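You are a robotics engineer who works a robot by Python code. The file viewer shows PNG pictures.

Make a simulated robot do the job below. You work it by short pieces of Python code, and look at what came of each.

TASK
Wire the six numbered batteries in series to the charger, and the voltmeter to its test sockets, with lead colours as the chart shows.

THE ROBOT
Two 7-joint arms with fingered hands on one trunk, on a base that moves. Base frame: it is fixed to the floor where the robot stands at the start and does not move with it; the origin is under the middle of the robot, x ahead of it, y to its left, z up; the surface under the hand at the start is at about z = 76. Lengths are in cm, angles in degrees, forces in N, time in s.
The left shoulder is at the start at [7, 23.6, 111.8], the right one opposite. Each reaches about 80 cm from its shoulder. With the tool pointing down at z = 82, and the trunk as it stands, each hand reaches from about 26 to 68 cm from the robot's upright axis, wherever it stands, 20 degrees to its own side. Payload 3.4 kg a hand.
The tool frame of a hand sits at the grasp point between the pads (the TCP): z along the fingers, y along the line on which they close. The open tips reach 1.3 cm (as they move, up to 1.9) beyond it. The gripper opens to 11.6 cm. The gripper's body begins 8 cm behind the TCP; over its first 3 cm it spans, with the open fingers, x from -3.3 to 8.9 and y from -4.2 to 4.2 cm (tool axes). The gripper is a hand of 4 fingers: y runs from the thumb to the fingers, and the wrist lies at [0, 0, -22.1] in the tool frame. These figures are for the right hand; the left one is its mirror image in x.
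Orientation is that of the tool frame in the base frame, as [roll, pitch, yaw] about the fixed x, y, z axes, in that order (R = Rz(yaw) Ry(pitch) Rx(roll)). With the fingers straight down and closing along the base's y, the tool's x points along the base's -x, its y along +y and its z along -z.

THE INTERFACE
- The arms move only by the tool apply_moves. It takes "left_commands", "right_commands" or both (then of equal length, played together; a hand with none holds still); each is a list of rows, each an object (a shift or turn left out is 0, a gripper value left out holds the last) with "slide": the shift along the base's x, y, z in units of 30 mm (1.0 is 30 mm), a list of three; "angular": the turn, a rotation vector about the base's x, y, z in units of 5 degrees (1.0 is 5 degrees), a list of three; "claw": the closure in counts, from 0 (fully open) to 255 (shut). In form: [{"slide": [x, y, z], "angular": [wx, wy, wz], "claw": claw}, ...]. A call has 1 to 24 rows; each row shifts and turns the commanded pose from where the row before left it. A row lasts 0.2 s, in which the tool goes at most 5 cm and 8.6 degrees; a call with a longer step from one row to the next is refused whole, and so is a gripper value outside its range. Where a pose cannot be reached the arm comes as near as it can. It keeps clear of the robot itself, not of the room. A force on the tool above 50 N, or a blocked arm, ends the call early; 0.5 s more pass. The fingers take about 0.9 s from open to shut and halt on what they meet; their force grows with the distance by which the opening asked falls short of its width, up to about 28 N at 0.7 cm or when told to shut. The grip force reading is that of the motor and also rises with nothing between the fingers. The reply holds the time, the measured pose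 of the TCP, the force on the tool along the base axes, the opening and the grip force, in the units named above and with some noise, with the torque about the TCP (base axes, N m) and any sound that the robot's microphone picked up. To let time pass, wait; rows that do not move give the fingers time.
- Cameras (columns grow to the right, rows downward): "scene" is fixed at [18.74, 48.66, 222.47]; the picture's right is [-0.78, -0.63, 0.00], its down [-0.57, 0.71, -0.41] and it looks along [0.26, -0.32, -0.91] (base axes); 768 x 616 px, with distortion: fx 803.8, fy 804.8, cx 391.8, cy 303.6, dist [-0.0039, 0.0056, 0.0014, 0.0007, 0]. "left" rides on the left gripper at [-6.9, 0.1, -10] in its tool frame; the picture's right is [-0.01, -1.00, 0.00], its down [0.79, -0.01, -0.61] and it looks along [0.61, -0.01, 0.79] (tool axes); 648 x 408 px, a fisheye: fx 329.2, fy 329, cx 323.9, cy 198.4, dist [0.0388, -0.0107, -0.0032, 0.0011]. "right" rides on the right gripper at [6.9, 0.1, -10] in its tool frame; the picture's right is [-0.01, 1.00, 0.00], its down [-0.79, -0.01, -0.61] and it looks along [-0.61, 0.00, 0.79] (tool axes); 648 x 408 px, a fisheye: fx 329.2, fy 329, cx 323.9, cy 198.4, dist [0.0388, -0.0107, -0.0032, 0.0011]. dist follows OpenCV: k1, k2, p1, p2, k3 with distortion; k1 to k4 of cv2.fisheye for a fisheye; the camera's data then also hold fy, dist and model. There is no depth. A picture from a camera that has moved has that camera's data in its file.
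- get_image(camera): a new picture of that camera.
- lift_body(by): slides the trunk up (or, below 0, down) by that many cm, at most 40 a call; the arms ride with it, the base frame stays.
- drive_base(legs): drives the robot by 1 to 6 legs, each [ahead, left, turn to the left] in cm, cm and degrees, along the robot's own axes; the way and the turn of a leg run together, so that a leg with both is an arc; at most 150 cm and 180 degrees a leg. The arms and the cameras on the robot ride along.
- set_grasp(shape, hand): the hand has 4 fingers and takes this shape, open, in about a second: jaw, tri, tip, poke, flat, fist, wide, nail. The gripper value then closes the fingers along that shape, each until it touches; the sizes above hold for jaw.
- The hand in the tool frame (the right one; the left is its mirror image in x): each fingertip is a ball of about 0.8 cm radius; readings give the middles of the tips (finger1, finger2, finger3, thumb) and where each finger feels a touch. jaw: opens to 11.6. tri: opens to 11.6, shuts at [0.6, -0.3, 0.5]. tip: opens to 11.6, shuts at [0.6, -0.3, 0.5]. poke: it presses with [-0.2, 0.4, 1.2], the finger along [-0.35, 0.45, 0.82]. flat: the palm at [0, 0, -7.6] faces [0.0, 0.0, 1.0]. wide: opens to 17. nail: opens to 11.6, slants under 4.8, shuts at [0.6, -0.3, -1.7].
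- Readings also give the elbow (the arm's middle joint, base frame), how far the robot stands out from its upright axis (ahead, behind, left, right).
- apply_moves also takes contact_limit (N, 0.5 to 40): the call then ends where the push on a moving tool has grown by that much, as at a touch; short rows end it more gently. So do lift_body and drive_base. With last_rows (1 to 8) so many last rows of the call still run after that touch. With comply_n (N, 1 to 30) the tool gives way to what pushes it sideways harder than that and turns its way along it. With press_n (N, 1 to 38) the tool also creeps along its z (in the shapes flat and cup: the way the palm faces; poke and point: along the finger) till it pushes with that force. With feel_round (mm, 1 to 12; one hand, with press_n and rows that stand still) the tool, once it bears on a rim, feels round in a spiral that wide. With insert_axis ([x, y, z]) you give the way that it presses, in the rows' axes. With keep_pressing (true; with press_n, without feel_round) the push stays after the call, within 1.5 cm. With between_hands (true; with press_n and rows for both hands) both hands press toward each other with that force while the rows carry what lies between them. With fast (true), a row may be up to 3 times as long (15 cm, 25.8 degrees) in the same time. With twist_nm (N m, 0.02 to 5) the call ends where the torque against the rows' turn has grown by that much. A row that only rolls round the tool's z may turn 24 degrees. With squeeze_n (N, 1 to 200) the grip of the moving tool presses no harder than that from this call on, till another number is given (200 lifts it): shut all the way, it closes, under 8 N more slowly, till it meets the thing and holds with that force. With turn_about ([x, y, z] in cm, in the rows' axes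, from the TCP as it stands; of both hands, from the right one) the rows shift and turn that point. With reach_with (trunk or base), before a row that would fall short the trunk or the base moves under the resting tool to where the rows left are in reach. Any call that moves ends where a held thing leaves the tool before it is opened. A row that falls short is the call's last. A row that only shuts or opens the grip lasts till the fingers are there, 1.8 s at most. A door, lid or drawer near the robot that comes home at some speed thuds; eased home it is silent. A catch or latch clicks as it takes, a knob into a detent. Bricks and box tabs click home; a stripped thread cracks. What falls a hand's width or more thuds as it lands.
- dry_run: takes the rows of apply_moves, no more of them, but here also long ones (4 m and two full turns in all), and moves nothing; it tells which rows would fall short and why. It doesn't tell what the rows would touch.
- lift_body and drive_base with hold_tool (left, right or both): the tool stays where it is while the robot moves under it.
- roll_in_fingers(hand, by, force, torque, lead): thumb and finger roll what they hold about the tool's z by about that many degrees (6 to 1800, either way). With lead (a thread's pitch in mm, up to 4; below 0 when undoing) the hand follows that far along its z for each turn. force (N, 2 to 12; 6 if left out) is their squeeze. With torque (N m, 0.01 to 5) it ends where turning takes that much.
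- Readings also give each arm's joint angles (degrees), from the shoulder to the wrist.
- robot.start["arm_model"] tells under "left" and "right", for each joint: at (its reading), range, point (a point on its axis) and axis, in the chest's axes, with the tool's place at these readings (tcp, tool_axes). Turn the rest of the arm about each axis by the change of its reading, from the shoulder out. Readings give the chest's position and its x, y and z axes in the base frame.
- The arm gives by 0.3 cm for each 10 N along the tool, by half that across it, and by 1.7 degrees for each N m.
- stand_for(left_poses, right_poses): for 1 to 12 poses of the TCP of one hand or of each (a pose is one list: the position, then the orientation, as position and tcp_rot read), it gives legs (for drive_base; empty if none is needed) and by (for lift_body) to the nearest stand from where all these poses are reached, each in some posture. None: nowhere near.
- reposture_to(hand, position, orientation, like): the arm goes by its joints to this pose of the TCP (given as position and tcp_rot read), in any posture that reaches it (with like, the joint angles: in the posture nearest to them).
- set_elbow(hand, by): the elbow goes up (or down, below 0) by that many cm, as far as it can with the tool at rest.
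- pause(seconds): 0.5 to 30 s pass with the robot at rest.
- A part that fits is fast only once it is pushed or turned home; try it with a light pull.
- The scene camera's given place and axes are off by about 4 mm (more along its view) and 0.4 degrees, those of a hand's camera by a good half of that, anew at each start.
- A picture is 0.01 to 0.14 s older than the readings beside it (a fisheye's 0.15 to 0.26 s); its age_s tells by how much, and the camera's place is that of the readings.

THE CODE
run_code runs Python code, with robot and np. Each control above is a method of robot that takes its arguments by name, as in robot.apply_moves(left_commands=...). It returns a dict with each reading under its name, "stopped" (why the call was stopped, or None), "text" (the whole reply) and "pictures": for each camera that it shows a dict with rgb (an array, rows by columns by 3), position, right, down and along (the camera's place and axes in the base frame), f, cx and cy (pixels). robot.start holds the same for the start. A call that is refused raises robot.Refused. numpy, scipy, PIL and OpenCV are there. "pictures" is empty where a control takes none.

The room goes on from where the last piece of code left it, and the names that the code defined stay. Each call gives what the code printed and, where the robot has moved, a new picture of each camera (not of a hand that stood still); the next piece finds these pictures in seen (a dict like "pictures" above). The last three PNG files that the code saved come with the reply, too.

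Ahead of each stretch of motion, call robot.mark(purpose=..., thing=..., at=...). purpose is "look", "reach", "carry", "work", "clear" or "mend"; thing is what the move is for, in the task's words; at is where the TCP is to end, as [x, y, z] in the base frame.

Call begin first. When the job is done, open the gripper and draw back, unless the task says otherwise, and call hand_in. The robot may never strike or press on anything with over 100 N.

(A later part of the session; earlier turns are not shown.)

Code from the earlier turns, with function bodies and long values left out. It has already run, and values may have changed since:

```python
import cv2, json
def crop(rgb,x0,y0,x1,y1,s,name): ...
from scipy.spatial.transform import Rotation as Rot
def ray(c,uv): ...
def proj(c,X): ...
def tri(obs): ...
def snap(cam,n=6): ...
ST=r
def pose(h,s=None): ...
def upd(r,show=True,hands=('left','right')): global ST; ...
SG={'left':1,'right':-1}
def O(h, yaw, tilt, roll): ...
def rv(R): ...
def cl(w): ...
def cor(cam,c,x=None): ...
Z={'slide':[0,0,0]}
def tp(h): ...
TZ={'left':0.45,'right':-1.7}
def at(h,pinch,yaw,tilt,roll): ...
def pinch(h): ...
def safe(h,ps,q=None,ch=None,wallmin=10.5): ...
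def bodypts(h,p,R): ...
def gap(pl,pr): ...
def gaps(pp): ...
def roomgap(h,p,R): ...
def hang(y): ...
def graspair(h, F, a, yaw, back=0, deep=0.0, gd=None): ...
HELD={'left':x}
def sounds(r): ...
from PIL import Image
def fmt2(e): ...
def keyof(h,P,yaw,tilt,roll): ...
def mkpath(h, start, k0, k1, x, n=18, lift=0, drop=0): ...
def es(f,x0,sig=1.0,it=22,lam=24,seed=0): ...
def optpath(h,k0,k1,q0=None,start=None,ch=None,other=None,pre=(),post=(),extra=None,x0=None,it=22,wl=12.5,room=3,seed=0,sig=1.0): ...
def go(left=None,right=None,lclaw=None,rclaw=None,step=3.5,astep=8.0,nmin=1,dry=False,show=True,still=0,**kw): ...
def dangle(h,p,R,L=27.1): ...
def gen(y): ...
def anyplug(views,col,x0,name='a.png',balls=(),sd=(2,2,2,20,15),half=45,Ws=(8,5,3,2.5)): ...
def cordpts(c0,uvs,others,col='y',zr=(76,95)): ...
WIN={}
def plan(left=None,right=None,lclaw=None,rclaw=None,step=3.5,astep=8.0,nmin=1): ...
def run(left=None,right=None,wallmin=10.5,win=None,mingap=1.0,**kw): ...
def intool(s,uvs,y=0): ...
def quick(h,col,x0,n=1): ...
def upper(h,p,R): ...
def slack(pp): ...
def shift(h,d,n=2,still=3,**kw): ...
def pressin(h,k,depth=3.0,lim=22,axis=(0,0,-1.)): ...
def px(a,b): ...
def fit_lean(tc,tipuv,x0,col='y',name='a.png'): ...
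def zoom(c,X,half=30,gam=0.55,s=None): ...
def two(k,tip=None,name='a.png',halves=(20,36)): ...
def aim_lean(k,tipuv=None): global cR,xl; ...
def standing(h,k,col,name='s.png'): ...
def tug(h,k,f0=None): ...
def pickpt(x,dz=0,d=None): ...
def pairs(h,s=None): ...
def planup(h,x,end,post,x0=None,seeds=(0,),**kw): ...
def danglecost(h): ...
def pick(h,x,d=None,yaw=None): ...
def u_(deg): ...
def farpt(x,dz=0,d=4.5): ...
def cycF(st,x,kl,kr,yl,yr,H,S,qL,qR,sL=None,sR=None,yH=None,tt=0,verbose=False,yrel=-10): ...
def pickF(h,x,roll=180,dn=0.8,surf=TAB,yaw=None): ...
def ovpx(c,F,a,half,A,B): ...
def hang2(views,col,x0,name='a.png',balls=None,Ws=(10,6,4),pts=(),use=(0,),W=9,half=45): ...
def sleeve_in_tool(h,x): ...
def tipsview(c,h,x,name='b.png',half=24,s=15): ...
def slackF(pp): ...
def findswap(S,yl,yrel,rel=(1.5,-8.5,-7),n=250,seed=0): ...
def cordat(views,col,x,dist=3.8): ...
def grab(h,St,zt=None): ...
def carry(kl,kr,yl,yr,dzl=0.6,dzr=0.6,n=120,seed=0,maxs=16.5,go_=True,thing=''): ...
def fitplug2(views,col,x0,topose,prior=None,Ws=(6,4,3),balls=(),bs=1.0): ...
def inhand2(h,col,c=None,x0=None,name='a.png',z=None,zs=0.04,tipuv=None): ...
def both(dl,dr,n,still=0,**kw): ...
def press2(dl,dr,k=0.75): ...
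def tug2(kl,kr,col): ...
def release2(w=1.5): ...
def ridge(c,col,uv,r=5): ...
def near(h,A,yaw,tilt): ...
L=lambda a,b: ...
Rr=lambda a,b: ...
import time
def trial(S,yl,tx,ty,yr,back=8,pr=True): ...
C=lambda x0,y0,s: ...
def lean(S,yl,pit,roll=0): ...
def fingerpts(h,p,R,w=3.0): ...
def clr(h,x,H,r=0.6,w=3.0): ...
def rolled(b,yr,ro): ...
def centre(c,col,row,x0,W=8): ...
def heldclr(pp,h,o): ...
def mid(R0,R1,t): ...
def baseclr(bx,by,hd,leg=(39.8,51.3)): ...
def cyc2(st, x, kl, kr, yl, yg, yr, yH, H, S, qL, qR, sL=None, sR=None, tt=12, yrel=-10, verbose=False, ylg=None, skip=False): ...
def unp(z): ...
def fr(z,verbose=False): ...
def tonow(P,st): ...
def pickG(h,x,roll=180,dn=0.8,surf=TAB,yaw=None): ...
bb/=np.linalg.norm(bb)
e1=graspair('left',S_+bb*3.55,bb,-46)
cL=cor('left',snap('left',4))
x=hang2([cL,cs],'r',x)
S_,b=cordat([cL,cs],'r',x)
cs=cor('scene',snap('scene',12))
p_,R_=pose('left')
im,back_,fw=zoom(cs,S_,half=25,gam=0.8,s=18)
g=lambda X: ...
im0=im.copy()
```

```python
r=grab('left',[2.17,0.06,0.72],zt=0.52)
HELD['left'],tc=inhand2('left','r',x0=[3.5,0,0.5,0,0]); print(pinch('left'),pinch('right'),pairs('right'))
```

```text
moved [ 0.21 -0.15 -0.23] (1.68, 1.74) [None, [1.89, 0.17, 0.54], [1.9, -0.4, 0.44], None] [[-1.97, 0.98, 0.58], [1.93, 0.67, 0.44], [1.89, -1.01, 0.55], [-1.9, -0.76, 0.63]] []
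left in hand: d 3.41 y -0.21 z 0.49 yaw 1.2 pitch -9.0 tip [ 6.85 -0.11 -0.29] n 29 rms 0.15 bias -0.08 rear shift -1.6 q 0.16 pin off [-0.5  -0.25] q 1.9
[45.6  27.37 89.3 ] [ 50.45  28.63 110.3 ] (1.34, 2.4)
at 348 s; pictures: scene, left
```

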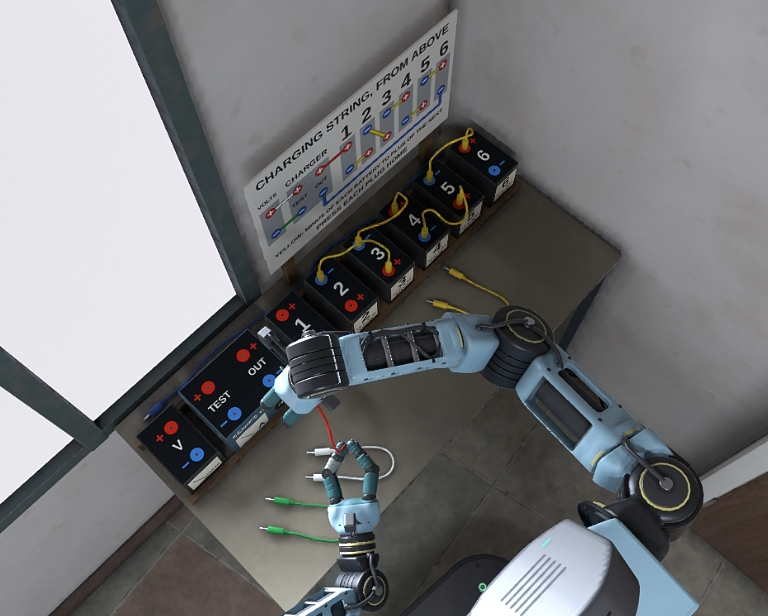

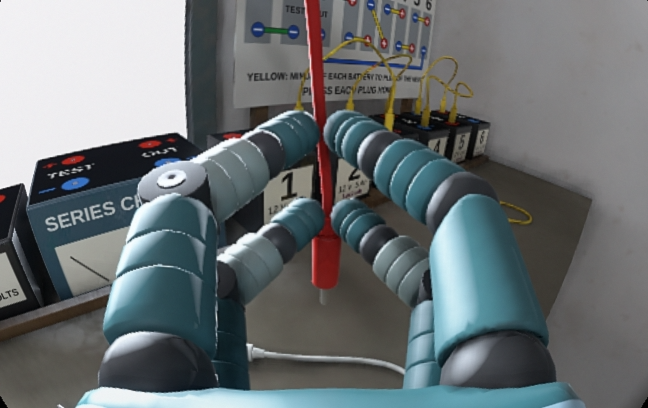

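```python
def leanR(S,yl,tx,ty=0):
    Rl=Rot.from_rotvec(np.radians([tx,ty,0])).as_matrix()@O('left',yl,90,180); return (np.array(S,float)-Rl@np.array([1.9*SG['left'],0,TZ['left']]),Rl)
def findswap2(S,le,yrel,rel=(1.5,-8.5,-7),n=200,seed=0,tilt=15):
    rng=np.random.default_rng(seed); S=np.array(S,float); P0=pinch('right'); R0=pose('right')[1]; end=at('right',S+rel,yrel,tilt,180); res=[]
    for i in range(n):
        v=(P0+S+rel)/2+rng.normal(0,1,3)*[3,4,3]+[1,-3,2]; Rm=Rot.from_rotvec(rv(end[1]@R0.T)*rng.uniform(0.3,0.7)).as_matrix()@R0
        wr=[(v-Rm@np.array([-1.9,0,TZ['right']]),Rm),end]; win={'left':(rng.choice([0,0.1,0.2,0.3]),1)}
        WIN.update(win); out,pp,k=plan([le],wr,step=2.6,astep=7); WIN.clear()
        g=gaps(pp).min(); s=slackF(pp).max(); ln=np.linalg.norm(v-P0)+np.linalg.norm(S+rel-v)
        res.append((ln*0.3+k*0.3+max(0,3-g)*10+max(0,s-18.5)*10,wr,win,g,s,k,v,pp))
    res.sort(key=lambda x:x[0]); b=res[0]; print('gap %.1f slack %.1f rows %d via %s'%(b[3],b[4],b[5],b[6].round(1)),b[2]); safe('left',b[7]['left']); safe('right',b[7]['right']); print(gaps(b[7]).round(1),slackF(b[7]).round(1),heldclr(b[7],'left','right')); return [le],b[1],b[2]
S=np.array([56,29,103.]); le=leanR(S,-42,14,-2)
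wl,wr,win=findswap2(S,le,-12,rel=(1,-10,-7))
```

```text
gap 2.6 slack 18.1 rows 9 via [57.1 15.6 99.3] {'left': (np.float64(0.0), 1)}
 left q [  94   42 -117  124  -19  -53 -170] elb [ 38.  71. 120.] elb zmin 106 wall(elb,wrist) 111.5 86.1 wrist zmin 87 margin 2 err 0.0 dq 10
 right q [ 69  17 -64  75  53 -92 140] elb [ 28.   3. 111.] elb zmin 111 wall(elb,wrist) 43.2 61.0 wrist zmin 117 margin 6 err 0.0 dq 4
[16.1 13.1 10.3  8.1  6.2  4.1  3.6  4.4  3.3  2.6] [18.1 15.1 12.5 10.5  9.4  9.6 11.  13.2 13.4 14.1] [20.5 17.5 14.7 12.1 10.1  8.1  6.4  6.   4.2  3.4]
at 348 s; pictures: none, as the robot has not moved
```

```python
for S,yl,tx,ty in [([56,29,101.5],-45,9,-2),([56,27,101.5],-50,9,-3),([57,25,101.5],-45,9,-3)]:
    le=leanR(S,yl,tx,ty); out,pp,n=plan([le],None,step=2.6,astep=7); safe('left',pp['left'])
S=np.array([56,27,101.5]); le=leanR(S,-46,9,-3); wl,wr,win=findswap2(S,le,-12,rel=(1,-10,-7))
```

```text
left q [  86   45 -114  121  -31  -47 -163] elb [ 37.  73. 117.] elb zmin 106 wall(elb,wrist) 111.7 86.1 wrist zmin 87 margin 9 err 0.0 dq 8
 left q [  88   43 -115  117  -34  -42 -159] elb [ 38.  72. 118.] elb zmin 107 wall(elb,wrist) 111.6 86.1 wrist zmin 87 margin 13 err 0.0 dq 7
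 left q [  84   36 -111  114  -28  -49 -165] elb [ 39.  69. 116.] elb zmin 106 wall(elb,wrist) 111.2 84.1 wrist zmin 87 margin 7 err 0.0 dq 8
gap 3.0 slack 18.1 rows 10 via [57.1 14.6 98.6] {'left': (np.float64(0.0), 1)}
 left q [  85   41 -113  118  -30  -48 -164] elb [ 38.  71. 117.] elb zmin 106 wall(elb,wrist) 111.2 86.1 wrist zmin 87 margin 8 err 0.0 dq 6
 right q [ 67  20 -64  75  53 -90 138] elb [ 28.   2. 111.] elb zmin 111 wall(elb,wrist) 42.5 59.8 wrist zmin 115 margin 6 err 0.0 dq 3
[16.1 13.4 10.9  8.8  7.3  5.2  3.7  3.5  4.4  3.1  3. ] [18.1 15.5 13.1 11.1  9.7  9.2  9.7 11.1 13.1 13.3 14.3] [20.5 17.9 15.3 12.9 10.9  9.2  7.5  6.   5.6  3.8  3.1]
at 348 s; pictures: none, as the robot has not moved
```

```python
le=leanR(S,-48,9,-3); wl,wr,win=findswap2(S,le,-12,rel=(1,-10,-7))
robot.mark(purpose='carry',thing='red lead',at=le[0].round(1).tolist())
r=run(wl,wr,win=win,step=2.4,astep=6); print(pairs('left'),pairs('right'),sounds(r))
r=upd(robot.apply_moves(right_commands=[{'claw':cl(3.0)}]+[Z]*2),False); TZ['right']=-1.72; print(sounds(r),pairs('left'))
time.sleep(2.5)
```

```text
gap 3.1 slack 18.1 rows 10 via [57.1 14.6 98.6] {'left': (np.float64(0.0), 1)}
 left q [  87   42 -114  118  -32  -45 -162] elb [ 38.  71. 117.] elb zmin 106 wall(elb,wrist) 111.3 86.1 wrist zmin 87 margin 10 err 0.0 dq 5
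 right q [ 67  20 -64  75  53 -90 138] elb [ 28.   2. 111.] elb zmin 111 wall(elb,wrist) 42.5 59.8 wrist zmin 115 margin 6 err 0.0 dq 3
[16.1 13.4 10.9  8.8  7.2  5.2  3.7  3.6  4.4  3.1  3.1] [18.1 15.5 13.1 11.1  9.7  9.2  9.7 11.1 13.1 13.3 14.3] [20.5 17.9 15.3 12.9 10.9  9.2  7.5  6.   5.6  3.8  3.1]
 left q [  87   42 -114  118  -32  -45 -162] elb [ 38.  71. 117.] elb zmin 106 wall(elb,wrist) 111.2 86.1 wrist zmin 87 margin 10 err 0.0 dq 5
 right q [ 67  20 -64  75  53 -90 138] elb [ 28.   2. 111.] elb zmin 111 wall(elb,wrist) 42.6 59.8 wrist zmin 115 margin 6 err 0.0 dq 3
 rows 11 hand gap 3.0
t 350.4 stopped: None
  left p [55.32, 27.16, 103.3] rot [119.0, 80.5, 70.7] F [0.5, 0.4, -0.4] T [0.02, -0.01, 0.06] w 0.0 gf 14.5
     q [85.6, 42.4, -113.6, 118.0, -32.9, -44.3, -161.8] elb [37.34, 71.35, 117.23] tips [[-1.97, 0.98, 0.58], [1.93, 0.67, 0.44], [1.89, -1.01, 0.55], [-1.9, -0.76, 0.63]]
  right p [58.94, 16.6, 93.56] rot [179.9, -15.1, -11.8] F [0.2, -0.1, -0.1] T [0.0, 0.03, 0.02] w 0.56 gf 4.9
     q [69.0, 20.7, -67.5, 75.3, 55.3, -88.7, 139.4] elb [27.85, 1.15, 111.4] tips [[1.89, 1.24, -1.99], [-1.89, 0.67, -1.68], [-1.91, -0.67, -1.68], [1.86, -1.16, -1.81]]
    left_touch: [-, [1.83, 0.21, 0.57], [1.86, -0.35, 0.47], -]
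    right_touch: [[1.95, 0.56, -1.61], -, -, [1.8, -0.57, -1.59]]
    left joints allow a turn about the tool's z of: [40.0, -360.0]
    right joints allow a turn about the tool's z of: [70.0, -310.0]
    stands out: [66.2, 26.3, 47.2, 38.3]
    chest position: [2.03, 37.39, 120.06]
(1.68, 1.74) (1.34, 2.4) []
[] (1.68, 1.74)
at 352 s; pictures: scene, right, left
```

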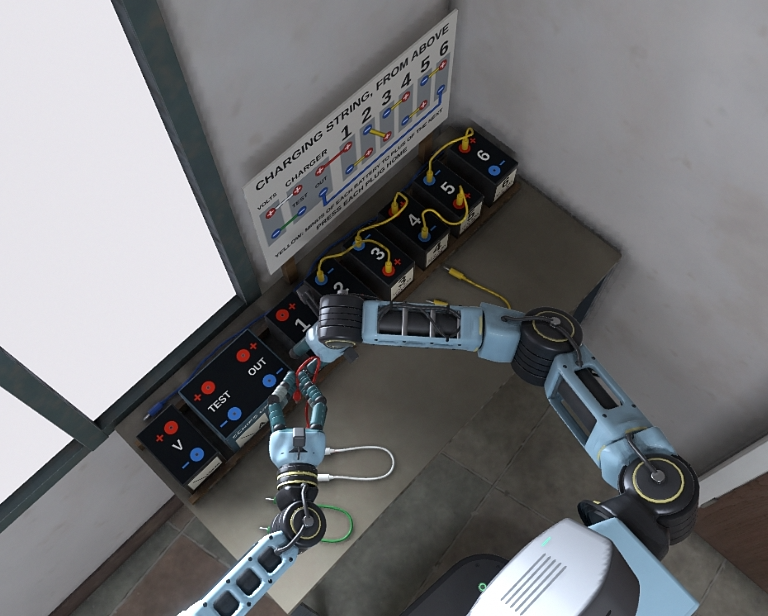

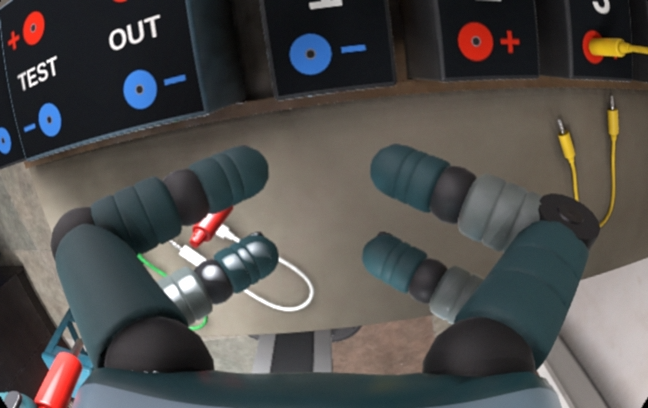

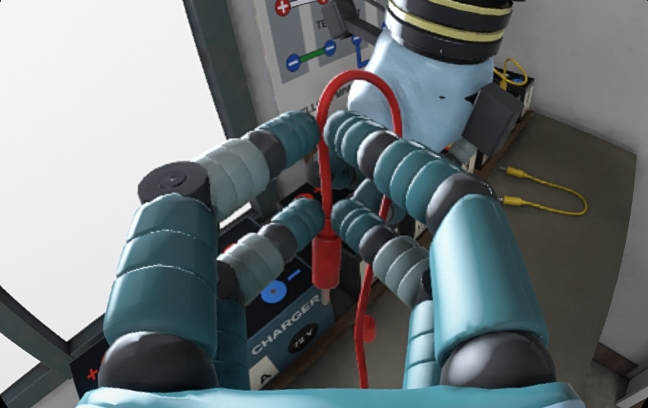

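```python
time.sleep(2.5); cL=cor('left',snap('left',2)); cR=cor('right',snap('right',2)); cs=cor('scene',snap('scene',2))
Image.fromarray(cL['rgb']).resize((1296,816)).save('a.png'); Image.fromarray(cR['rgb']).resize((1296,816)).save('b.png'); crop(cs['rgb'],260,330,360,450,8,'c.png')
```

```text
at 354 s; pictures: a.png, b.png, c.png
```

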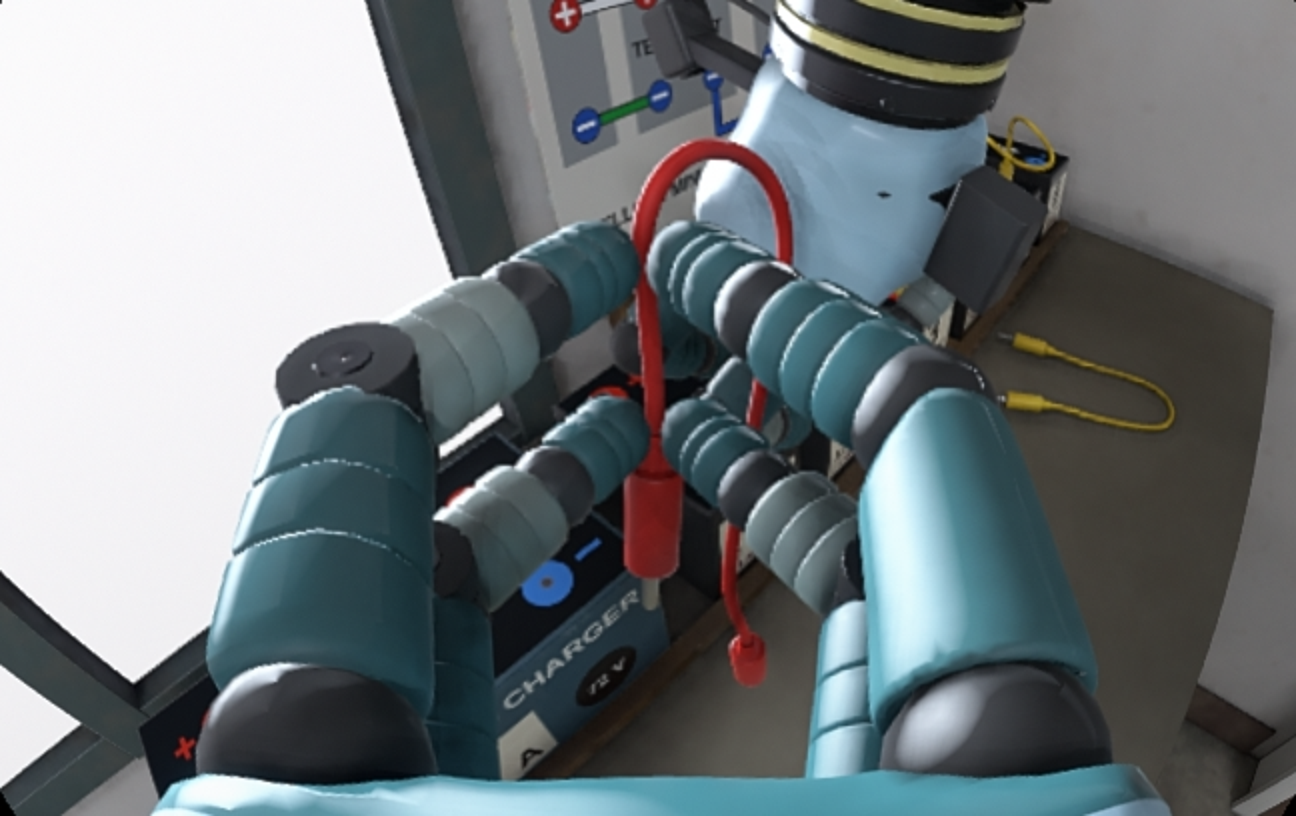

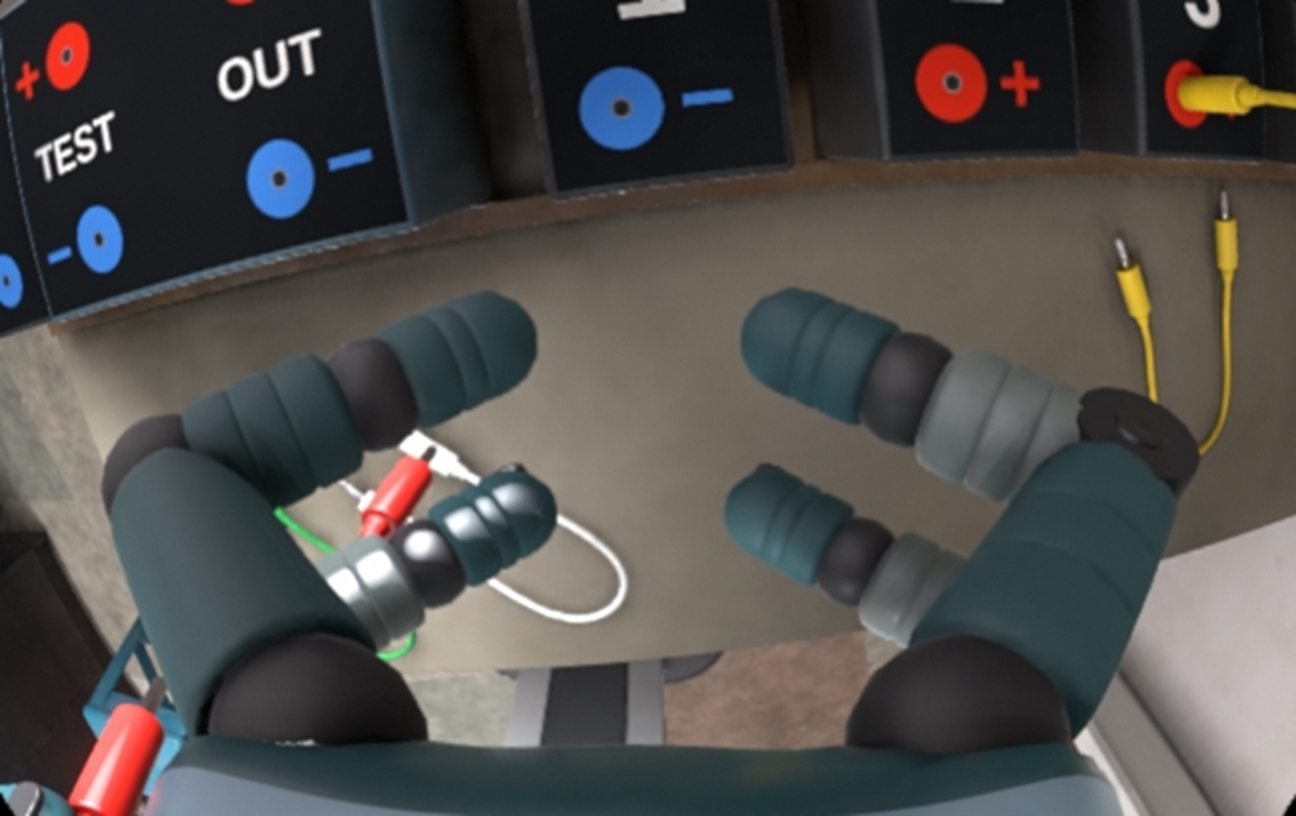

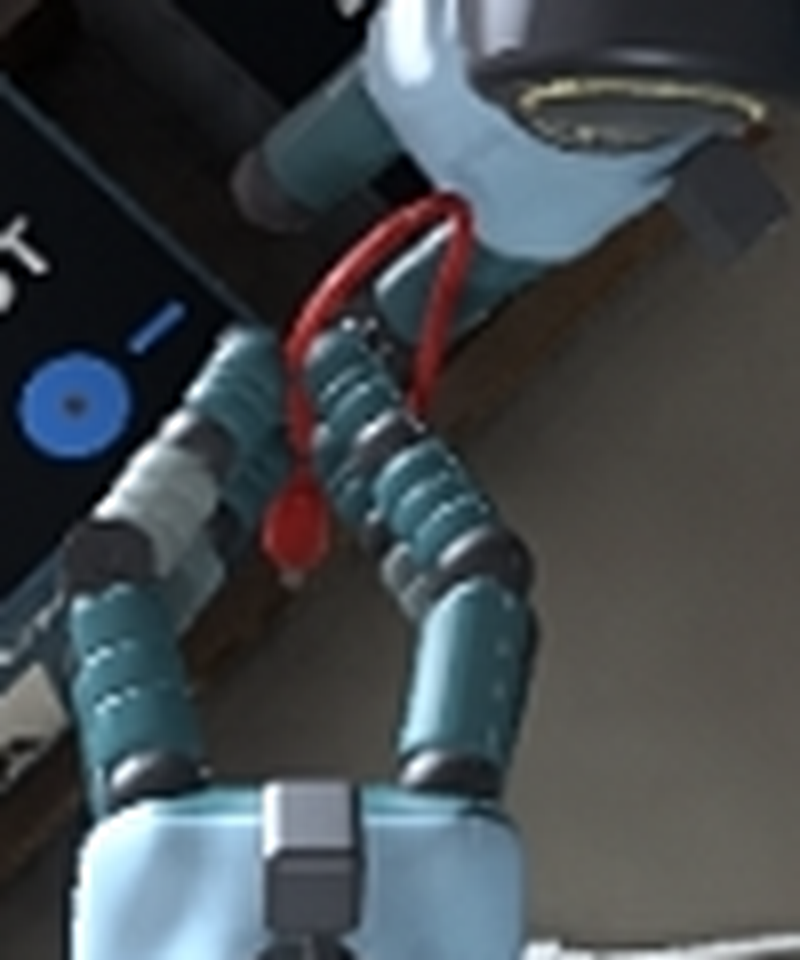

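```python
Xf,res=tri([(cL,np.array([750,672])/2),(cR,np.array([414,472])/2)]); Xr,res2=tri([(cL,np.array([747,648])/2),(cR,np.array([383,515])/2)]); print(Xf,res,Xr,res2)
a=(Xf-Xr)/np.linalg.norm(Xf-Xr); x2=hang2([cR,cL],'r',[*Xf,np.degrees(np.arctan(a[0]/-a[2])),np.degrees(np.arctan(a[1]/-a[2]))]); S2,b2=cordat([cR,cL],'r',x2); print(S2,b2,hang(x2)[1])
```

```text
[54.99 25.02 86.84] [0.020296857000464366, 0.0202968570004639] [54.95 25.22 89.36] [0.02082295197481142, 0.020822951974815082]
hanging face [55.09 25.01 86.92] lean [ 7.  -9.3] sleeve [54.66 25.58 90.4 ] n [29, 40] rms 0.65 ['rear 0.0 q 0.14 pin [-0.2  2.5] q 1.7']
cord [([54.68, 25.91, 91.32], [-0.1, 1.2]), ([54.42, 26.25, 92.19], [-0.1, 1.2]), ([54.18, 26.59, 93.05], [-0.1, 1.2]), ([53.88, 26.92, 93.9], [0.0, 1.2])]
[54.66 25.58 90.4 ] [ 0.2  -0.35 -0.91] [ 0.12 -0.16 -0.98]
at 354 s; pictures: a.png
```

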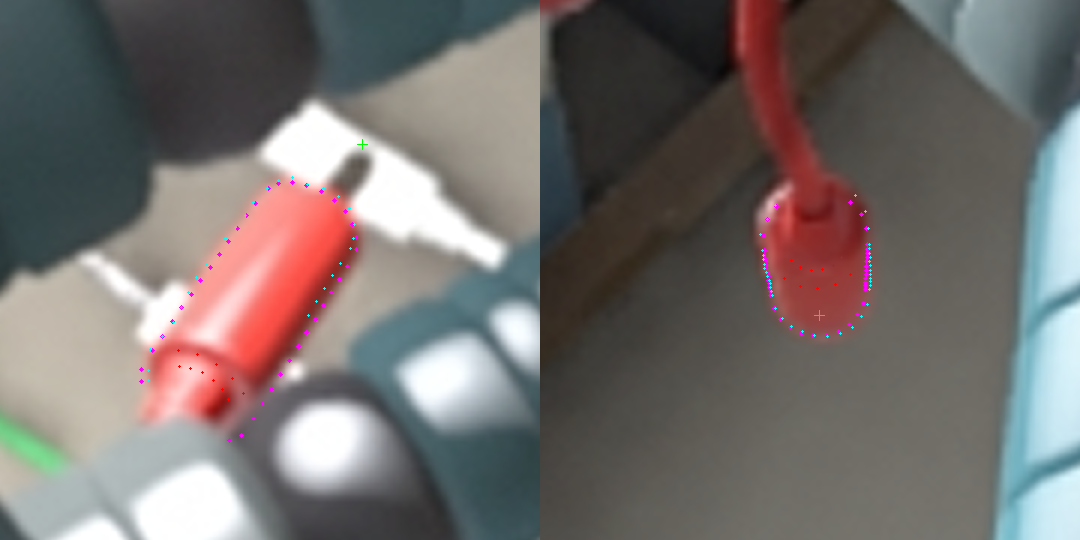

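```python
S2=np.array([54.93,25.35,90.3]); b2=np.array([0.02,-0.08,-1.]); b2/=np.linalg.norm(b2)
def heldpts(h):
    F,a=tp(h)(HELD[h]); p_,R_=pose(h); return np.array([p_+R_@(F+a*t) for t in np.arange(-3,1.7,0.5)])
Hp=heldpts('left'); print(Hp[-1])
def bodyclr(h,x,H,r=0.3):
    A,ra=bodypts(h,*x); return min(clr(h,x,H,r),round(float((np.linalg.norm(A[:4,None]-H[None],axis=2).min(1)-ra[:4]).min()-r),1))
hangp=np.array([[55,25,z] for z in np.arange(85,93,1.)]+[[55.8,24.5,95],[56.3,23.5,99],[56.7,23,103]])
for yr in (10,20,30,40):
    e1=graspair('right',S2+b2*3.55,b2,yr); e0=graspair('right',S2+b2*3.55,b2,yr,back=4.5); E=e0[0]
    wr=[at('right',[55,14.5,94.5],-8,28,180),at('right',S2-u_(yr)*5+[1,-6.5,2],yr*0.5,62,180),e0]
    out,pp,n=plan(None,wr,step=3,astep=8); print(yr,n,'gap',gaps(pp).min().round(1),'at grasp %.1f'%gap(pose('left'),e1),'held',clr('right',e1,Hp),'hang',min(bodyclr('right',x,hangp) for x in pp['right']),'room %.1f'%min(roomgap('right',*x) for x in pp['right'])); safe('right',pp['right']+[e1])
```

```text
[55.42 28.34 96.64]
10 10 gap 2.4 at grasp 0.7 held 1.5 hang -0.3 room 9.0
 right q [  6  15 -41  98 -69 -21 169] elb [ 8.  7. 93.] elb zmin 93 wall(elb,wrist) 33.7 59.6 wrist zmin 92 margin 2 err 0.0 dq 25
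20 11 gap 2.8 at grasp 1.6 held 1.7 hang -0.3 room 9.0
 right q [ 10  22 -43  99 -62 -12 170] elb [ 9.  3. 95.] elb zmin 95 wall(elb,wrist) 32.5 57.3 wrist zmin 92 margin 1 err 0.0 dq 20
30 11 gap 3.1 at grasp 2.6 held 1.9 hang -0.3 room 9.0
 right q [ 13  26 -43  97 -58   0 171] elb [10.  1. 96.] elb zmin 96 wall(elb,wrist) 31.7 55.0 wrist zmin 93 margin 1 err 0.0 dq 18
40 12 gap 3.1 at grasp 3.6 held 2.1 hang -0.3 room 8.9
 right q [ 23  33 -51  93 -23   9 147] elb [13. -2. 98.] elb zmin 98 wall(elb,wrist) 31.2 52.5 wrist zmin 93 margin 22 err 0.0 dq 12
at 354 s; pictures: none, as the robot has not moved
```

```python
yr=36; e0=graspair('right',S2+b2*3.55,b2,yr,back=4.0)
wr=[at('right',[55,14,94.5],-6,28,180),at('right',S2-u_(yr)*5+[1,-6.5,2],yr*0.6,62,180),e0]
robot.mark(purpose='reach',thing='free plug of the red lead',at=graspair('right',S2+b2*3.55,b2,yr)[0].round(1).tolist())
r=run(None,wr,step=2.8,astep=7.5,still=2)
cL=cor('left',snap('left',4)); cR=cor('right',snap('right',4))
x2=hang2([cR,cL],'r',[54.99,25.02,86.84,1,-4.5]); St=sleeve_in_tool('right',x2); S2,b2=cordat([cR,cL],'r',x2); print(S2,b2)
```

```text
right q [ 12  36 -43 102 -26   6 146] elb [ 8. -3. 98.] elb zmin 98 wall(elb,wrist) 31.2 52.8 wrist zmin 93 margin 23 err 0.0 dq 12
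 rows 12 hand gap 3.1
t 357.3 stopped: None
  right p [53.18, 24.21, 92.03] rot [117.2, -85.6, 98.6] F [0.0, -0.1, 0.0] T [-0.02, -0.04, 0.03] w 3.03 gf 0.1
     q [12.7, 37.0, -44.4, 101.8, -17.1, 5.2, 138.0] elb [8.68, -2.77, 98.05] tips [[1.93, 2.38, -1.74], [-1.84, 2.28, -1.82], [-1.9, -2.33, -1.7], [1.87, -2.3, -1.68]]
    left_mean force: [0.05, 0.18, 0.1]
    left_touch: [-, [1.88, 0.14, 0.56], [1.88, -0.37, 0.5], -]
    right_mean force: [0.32, 0.1, 0.13]
    right joints allow a turn about the tool's z of: [110.0, -360.0]
    stands out: [56.6, 26.3, 47.1, 46.2]
    chest position: [2.19, 37.46, 119.97]
hanging face [54.47 24.99 87.18] lean [ 2.6 -3.9] sleeve [54.31 25.23 90.72] n [25, 35] rms 1.31 ['rear -2.4 q 0.06 pin [ 2. -1.] q 1.1']
right sleeve in tool [-1.24 -0.26  1.56] upper pair: cord line at [ 2.55 -0.31  1.43]
cord [([54.28, 25.32, 91.66], [-13.1, 1.4]), ([54.23, 25.41, 92.61], [-21.9, 15.5]), ([54.17, 25.52, 93.55], [-3.3, 17.2]), ([54.17, 25.63, 94.5], [1.4, 16.3])]
[54.31 25.23 90.72] [ 0.03 -0.1  -0.99]
at 357 s; pictures: scene, right, a.png
```

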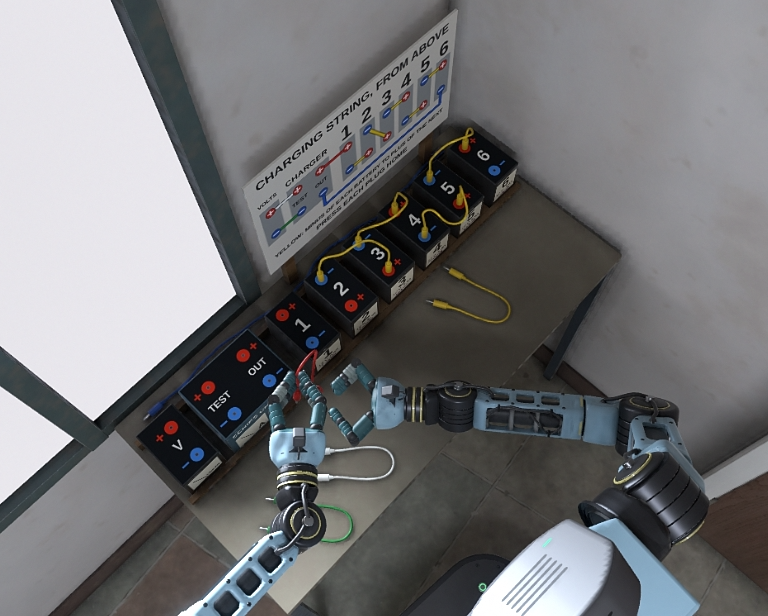

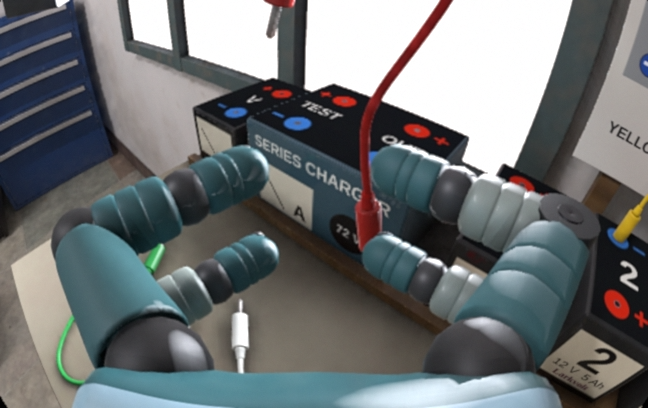

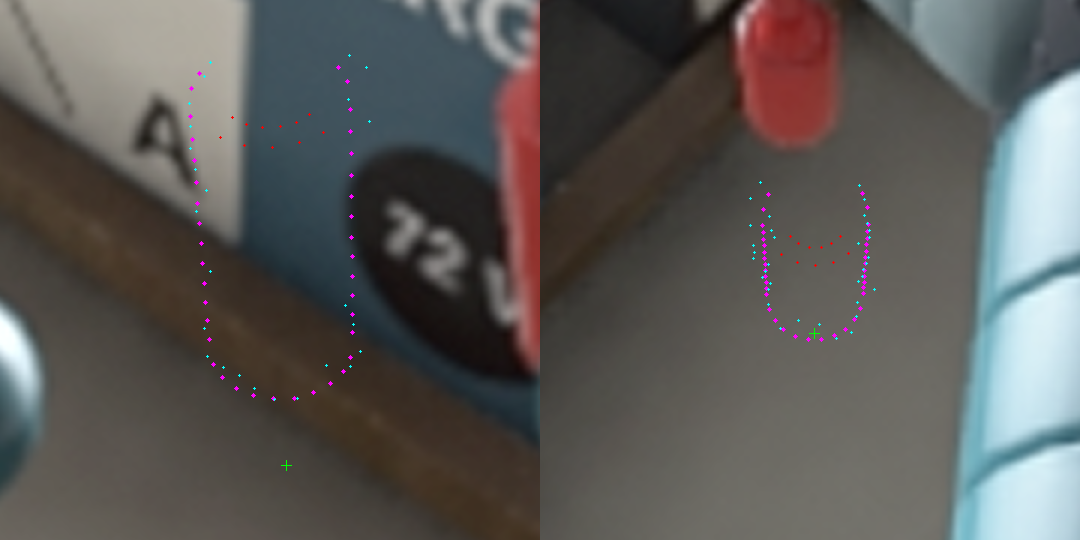

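```python
time.sleep(2.5); cL=cor('left',snap('left',4)); cR=cor('right',snap('right',4))
crop(cL['rgb'],300,200,420,360,6,'b.png'); crop(cR['rgb'],300,60,440,280,4,'c.png')
```

```text
at 357 s; pictures: b.png, c.png
```

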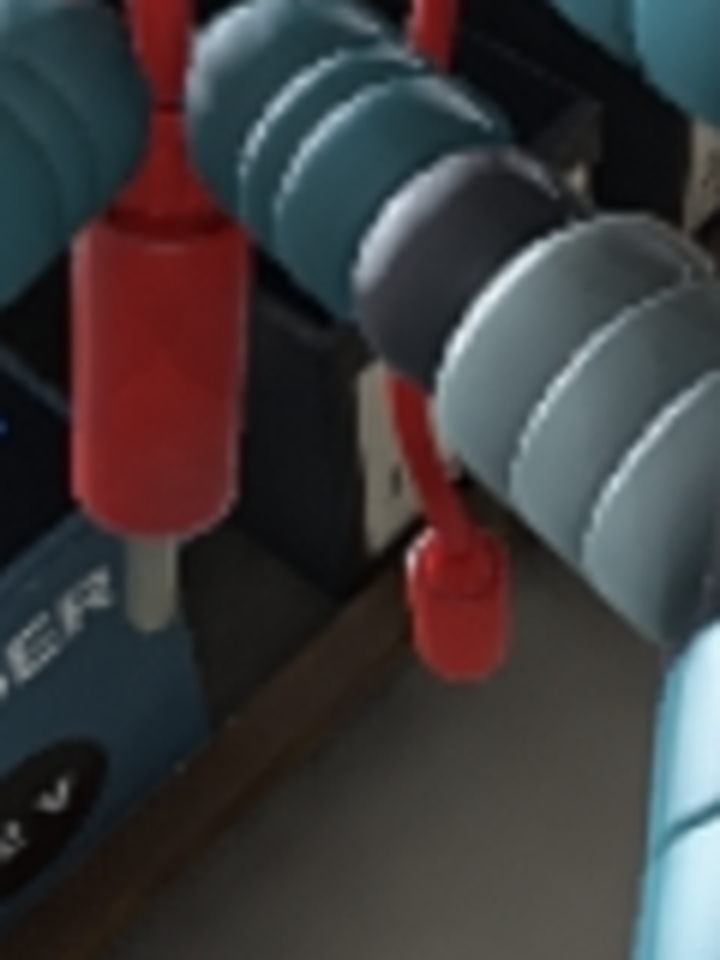

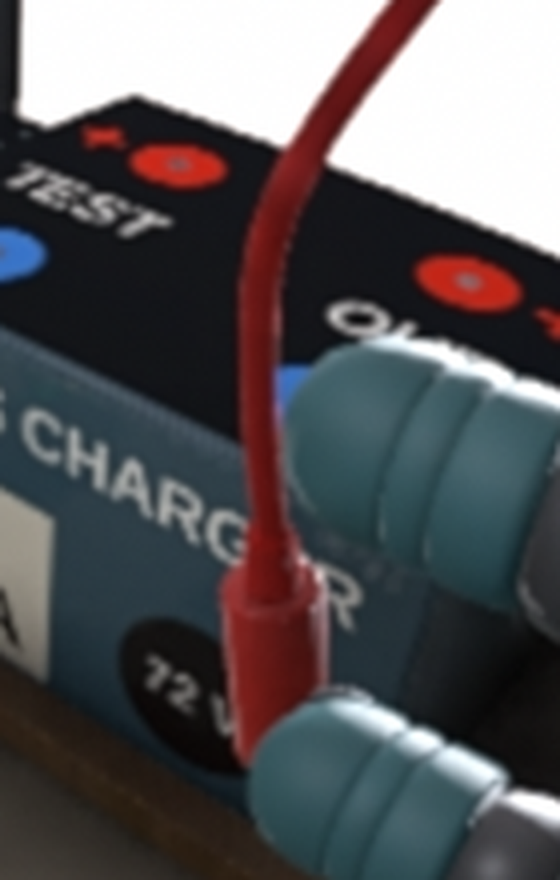

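```python
Xr,res=tri([(cL,C(300,200,6)(458,572)),(cR,C(300,60,4)(272,590))]); print(Xr,res)
x2=hang2([cR,cL],'r',[*(Xr+[0.2,-0.2,-2.75]),4,-4],pts=[(0,-2.75,C(300,60,4)(272,590)),(1,-2.75,C(300,200,6)(458,572))]); St=sleeve_in_tool('right',x2)
def trace(c,col,x0,rows,W=7):
    out=[]
    for row in rows: x0=centre(c,col,row,x0,W); out.append([x0,row])
    return np.array(out)
def stereo(cA,pts,cB,curve):
    U=np.array([np.interp(np.arange(0,len(curve)-1,0.1),np.arange(len(curve)),curve[:,k]) for k in (0,1)]).T; out=[]
    for uv in pts:
        res=[tri([(cA,np.array(uv)),(cB,u)]) for u in U]; i=np.argmin([r_[1][0] for r_ in res]); out.append(np.r_[res[i][0],res[i][1][0]])
    return np.array(out)
cr_=trace(cR,'r',367,range(192,20,-4)); cl2=trace(cL,'r',375,range(286,262,-4),5)
P3=stereo(cL,cl2,cR,cr_); print(P3.round(2)); p_,R_=pose('right'); print(((P3[:,:3]-p_)@R_).round(2))
```

```text
[56.02 23.39 89.74] [0.061757577472652495, 0.061757577472642385]
hanging face [56.31 22.99 87.04] lean [ 6.4 -9.5] sleeve [55.92 23.58 90.52] n [25, 40] rms 0.74 ['rear 0.0 q 0.11 pin [-3.  3.] q 2.0']
right sleeve in tool [-1.59  2.01  1.91] upper pair: cord line at [2.18 1.51 1.8 ]
[[55.81 23.89 91.91  0.  ]
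 [55.82 24.02 92.55  0.  ]
 [55.89 24.1  93.06  0.  ]
 [55.95 24.16 93.54  0.  ]
 [56.01 24.19 93.96  0.  ]
 [56.08 24.14 94.27  0.  ]]
[[-0.18  1.79  1.96]
 [ 0.47  1.73  2.02]
 [ 0.99  1.74  2.1 ]
 [ 1.47  1.76  2.17]
 [ 1.89  1.8   2.21]
 [ 2.19  1.9   2.24]]
at 357 s; pictures: a.png
```

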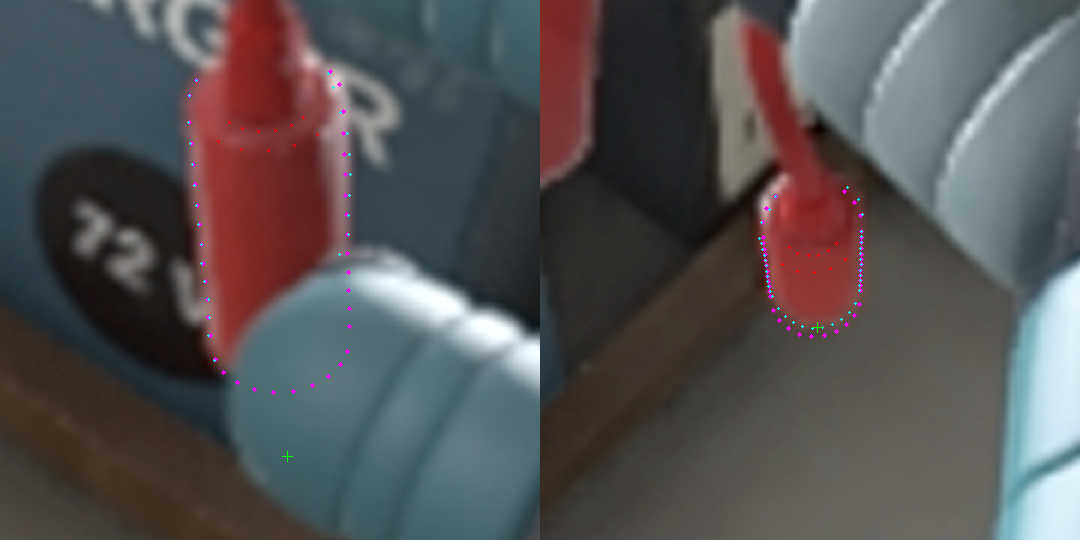

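```python
p_,R_=pose('right'); Sw=p_+R_@np.array([-1.62,2.05,1.88]); bt=np.array([-3.8,0.2,-0.33]); bb=R_@bt/np.linalg.norm(bt)
e0=graspair('right',Sw+bb*3.55,bb,34,back=2.4); e1=graspair('right',Sw+bb*3.55,bb,34)
print(gap(pose('left'),e1),clr('right',e1,Hp))
r=run(None,[e0,e1],step=1.5,astep=5,still=2)
cL=cor('left',snap('left',4)); cR=cor('right',snap('right',4))
x2=hang2([cR,cL],'r',x2); St=sleeve_in_tool('right',x2); tipsview(cR,'right',x2,half=70,s=6)
```

```text
3.6749063787211105 2.1
 right q [ 26  36 -54  97 -16  -3 140] elb [ 13.  -3. 100.] elb zmin 99 wall(elb,wrist) 36.8 54.6 wrist zmin 93 margin 31 err 0.0 dq 5
 rows 4 hand gap 3.7
t 358.6 stopped: None
  right p [57.46, 24.68, 92.43] rot [130.9, -79.9, 82.9] F [0.0, -0.1, -0.2] T [-0.04, 0.04, 0.01] w 3.03 gf 0.0
     q [25.9, 36.3, -54.1, 97.2, -14.6, -3.0, 139.1] elb [13.2, -3.28, 99.42] tips [[1.93, 2.38, -1.74], [-1.84, 2.28, -1.82], [-1.9, -2.33, -1.7], [1.87, -2.3, -1.68]]
    left_mean force: [-0.05, -0.18, -0.38]
    left_touch: [-, [1.93, 0.22, 0.54], [1.92, -0.42, 0.52], -]
    right_mean force: [0.59, 0.12, -0.65]
    right joints allow a turn about the tool's z of: [160.0, -360.0]
    stands out: [58.8, 26.3, 47.1, 45.6]
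    chest position: [2.24, 37.44, 119.96]
hanging face [55.53 22.48 89.08] lean [  3.3 -10.6] sleeve [55.33 23.13 92.57] n [26, 1] rms 1.06 ['rear 2.0 q 0.17 pin [-2.8  3. ] q 1.4']
right sleeve in tool [-0.18  0.1  -2.63] upper pair: cord line at [ 3.61 -0.1  -2.85]
at 359 s; pictures: scene, right, a.png, b.png
```

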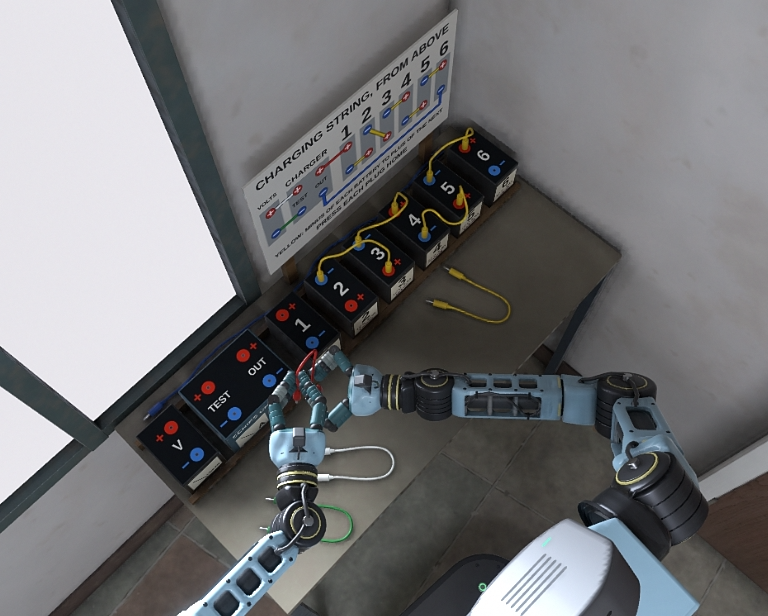

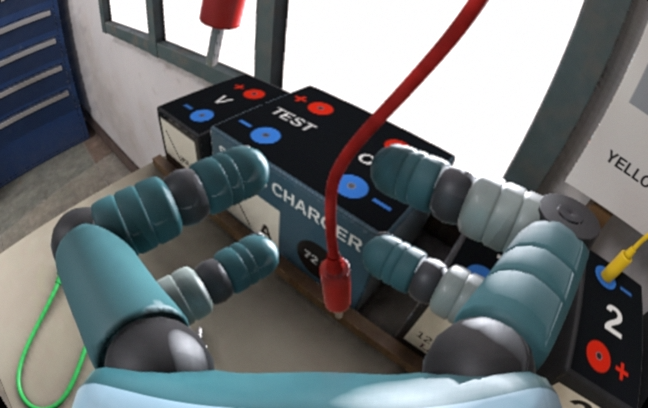

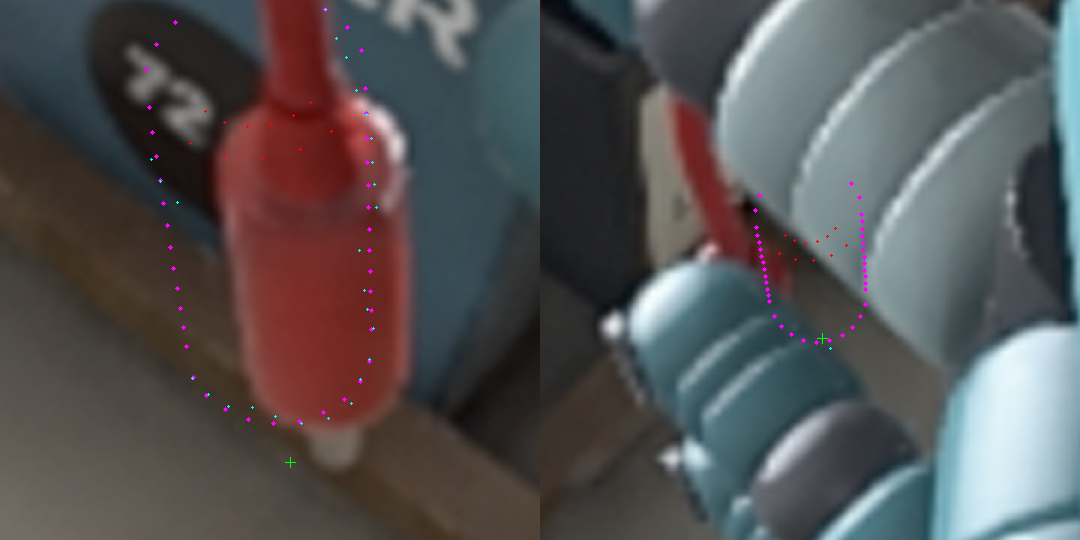

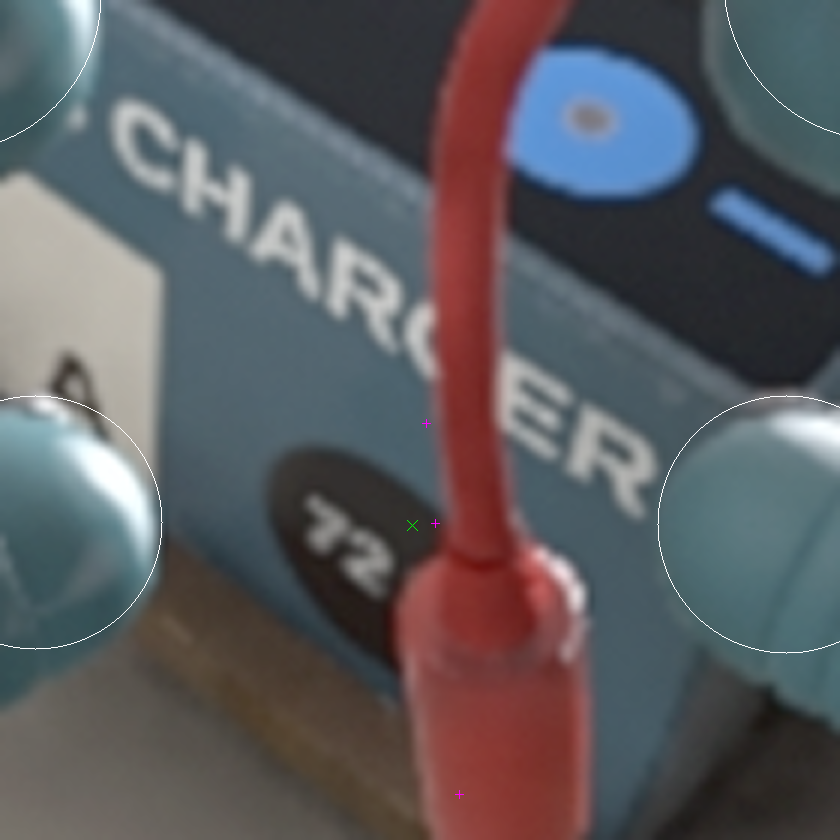

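```python
time.sleep(1.0); cL=cor('left',snap('left',4)); cR=cor('right',snap('right',6)); cs=cor('scene',snap('scene',6))
p_,R_=pose('right'); d=ray(cR,np.array([336.3,264.5])); X0=cR['position']+d*13.3; print(X0,R_.T@(X0-p_), 'earlier',Xr,R_.T@(Xr-p_),proj(cR,Xr))
x2=hang2([cR],'r',[*(X0+[0.3,-0.4,-2.7]),6,-9],half=40); St=sleeve_in_tool('right',x2)
cr_=trace(cR,'r',334,range(248,60,-4)); cl2=trace(cL,'r',373,range(282,262,-4),5)
P3=stereo(cL,cl2,cR,cr_); print(P3.round(2)); print(((P3[:,:3]-p_)@R_).round(2))
crop(cL['rgb'],340,240,420,340,9,'b.png'); crop(cs['rgb'],285,340,365,430,9,'c.png')
```

```text
[56.69 22.99 89.62] [-3.08  0.59 -1.24] earlier [56.02 23.39 89.74] [-2.91 -0.11 -1.59] [318.86 268.47]
hanging face [56.63 22.46 87.31] lean [ 9.9 -7.3] sleeve [56.03 22.9  90.78] n [40] rms 0.34 ['rear -2.8 q 0.06 pin [-0.5 -3. ] q 1.6']
right sleeve in tool [-1.97  0.44 -1.97] upper pair: cord line at [ 1.76  0.19 -2.67]
[[56.39 23.3  91.15  0.  ]
 [56.37 23.46 91.87  0.  ]
 [56.4  23.61 92.52  0.  ]
 [56.45 23.69 93.03  0.  ]
 [56.45 23.74 93.53  0.  ]]
[[-1.52  0.36 -1.49]
 [-0.78  0.32 -1.5 ]
 [-0.12  0.29 -1.47]
 [ 0.4   0.33 -1.45]
 [ 0.9   0.35 -1.48]]
at 359 s; pictures: a.png, b.png, c.png
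```

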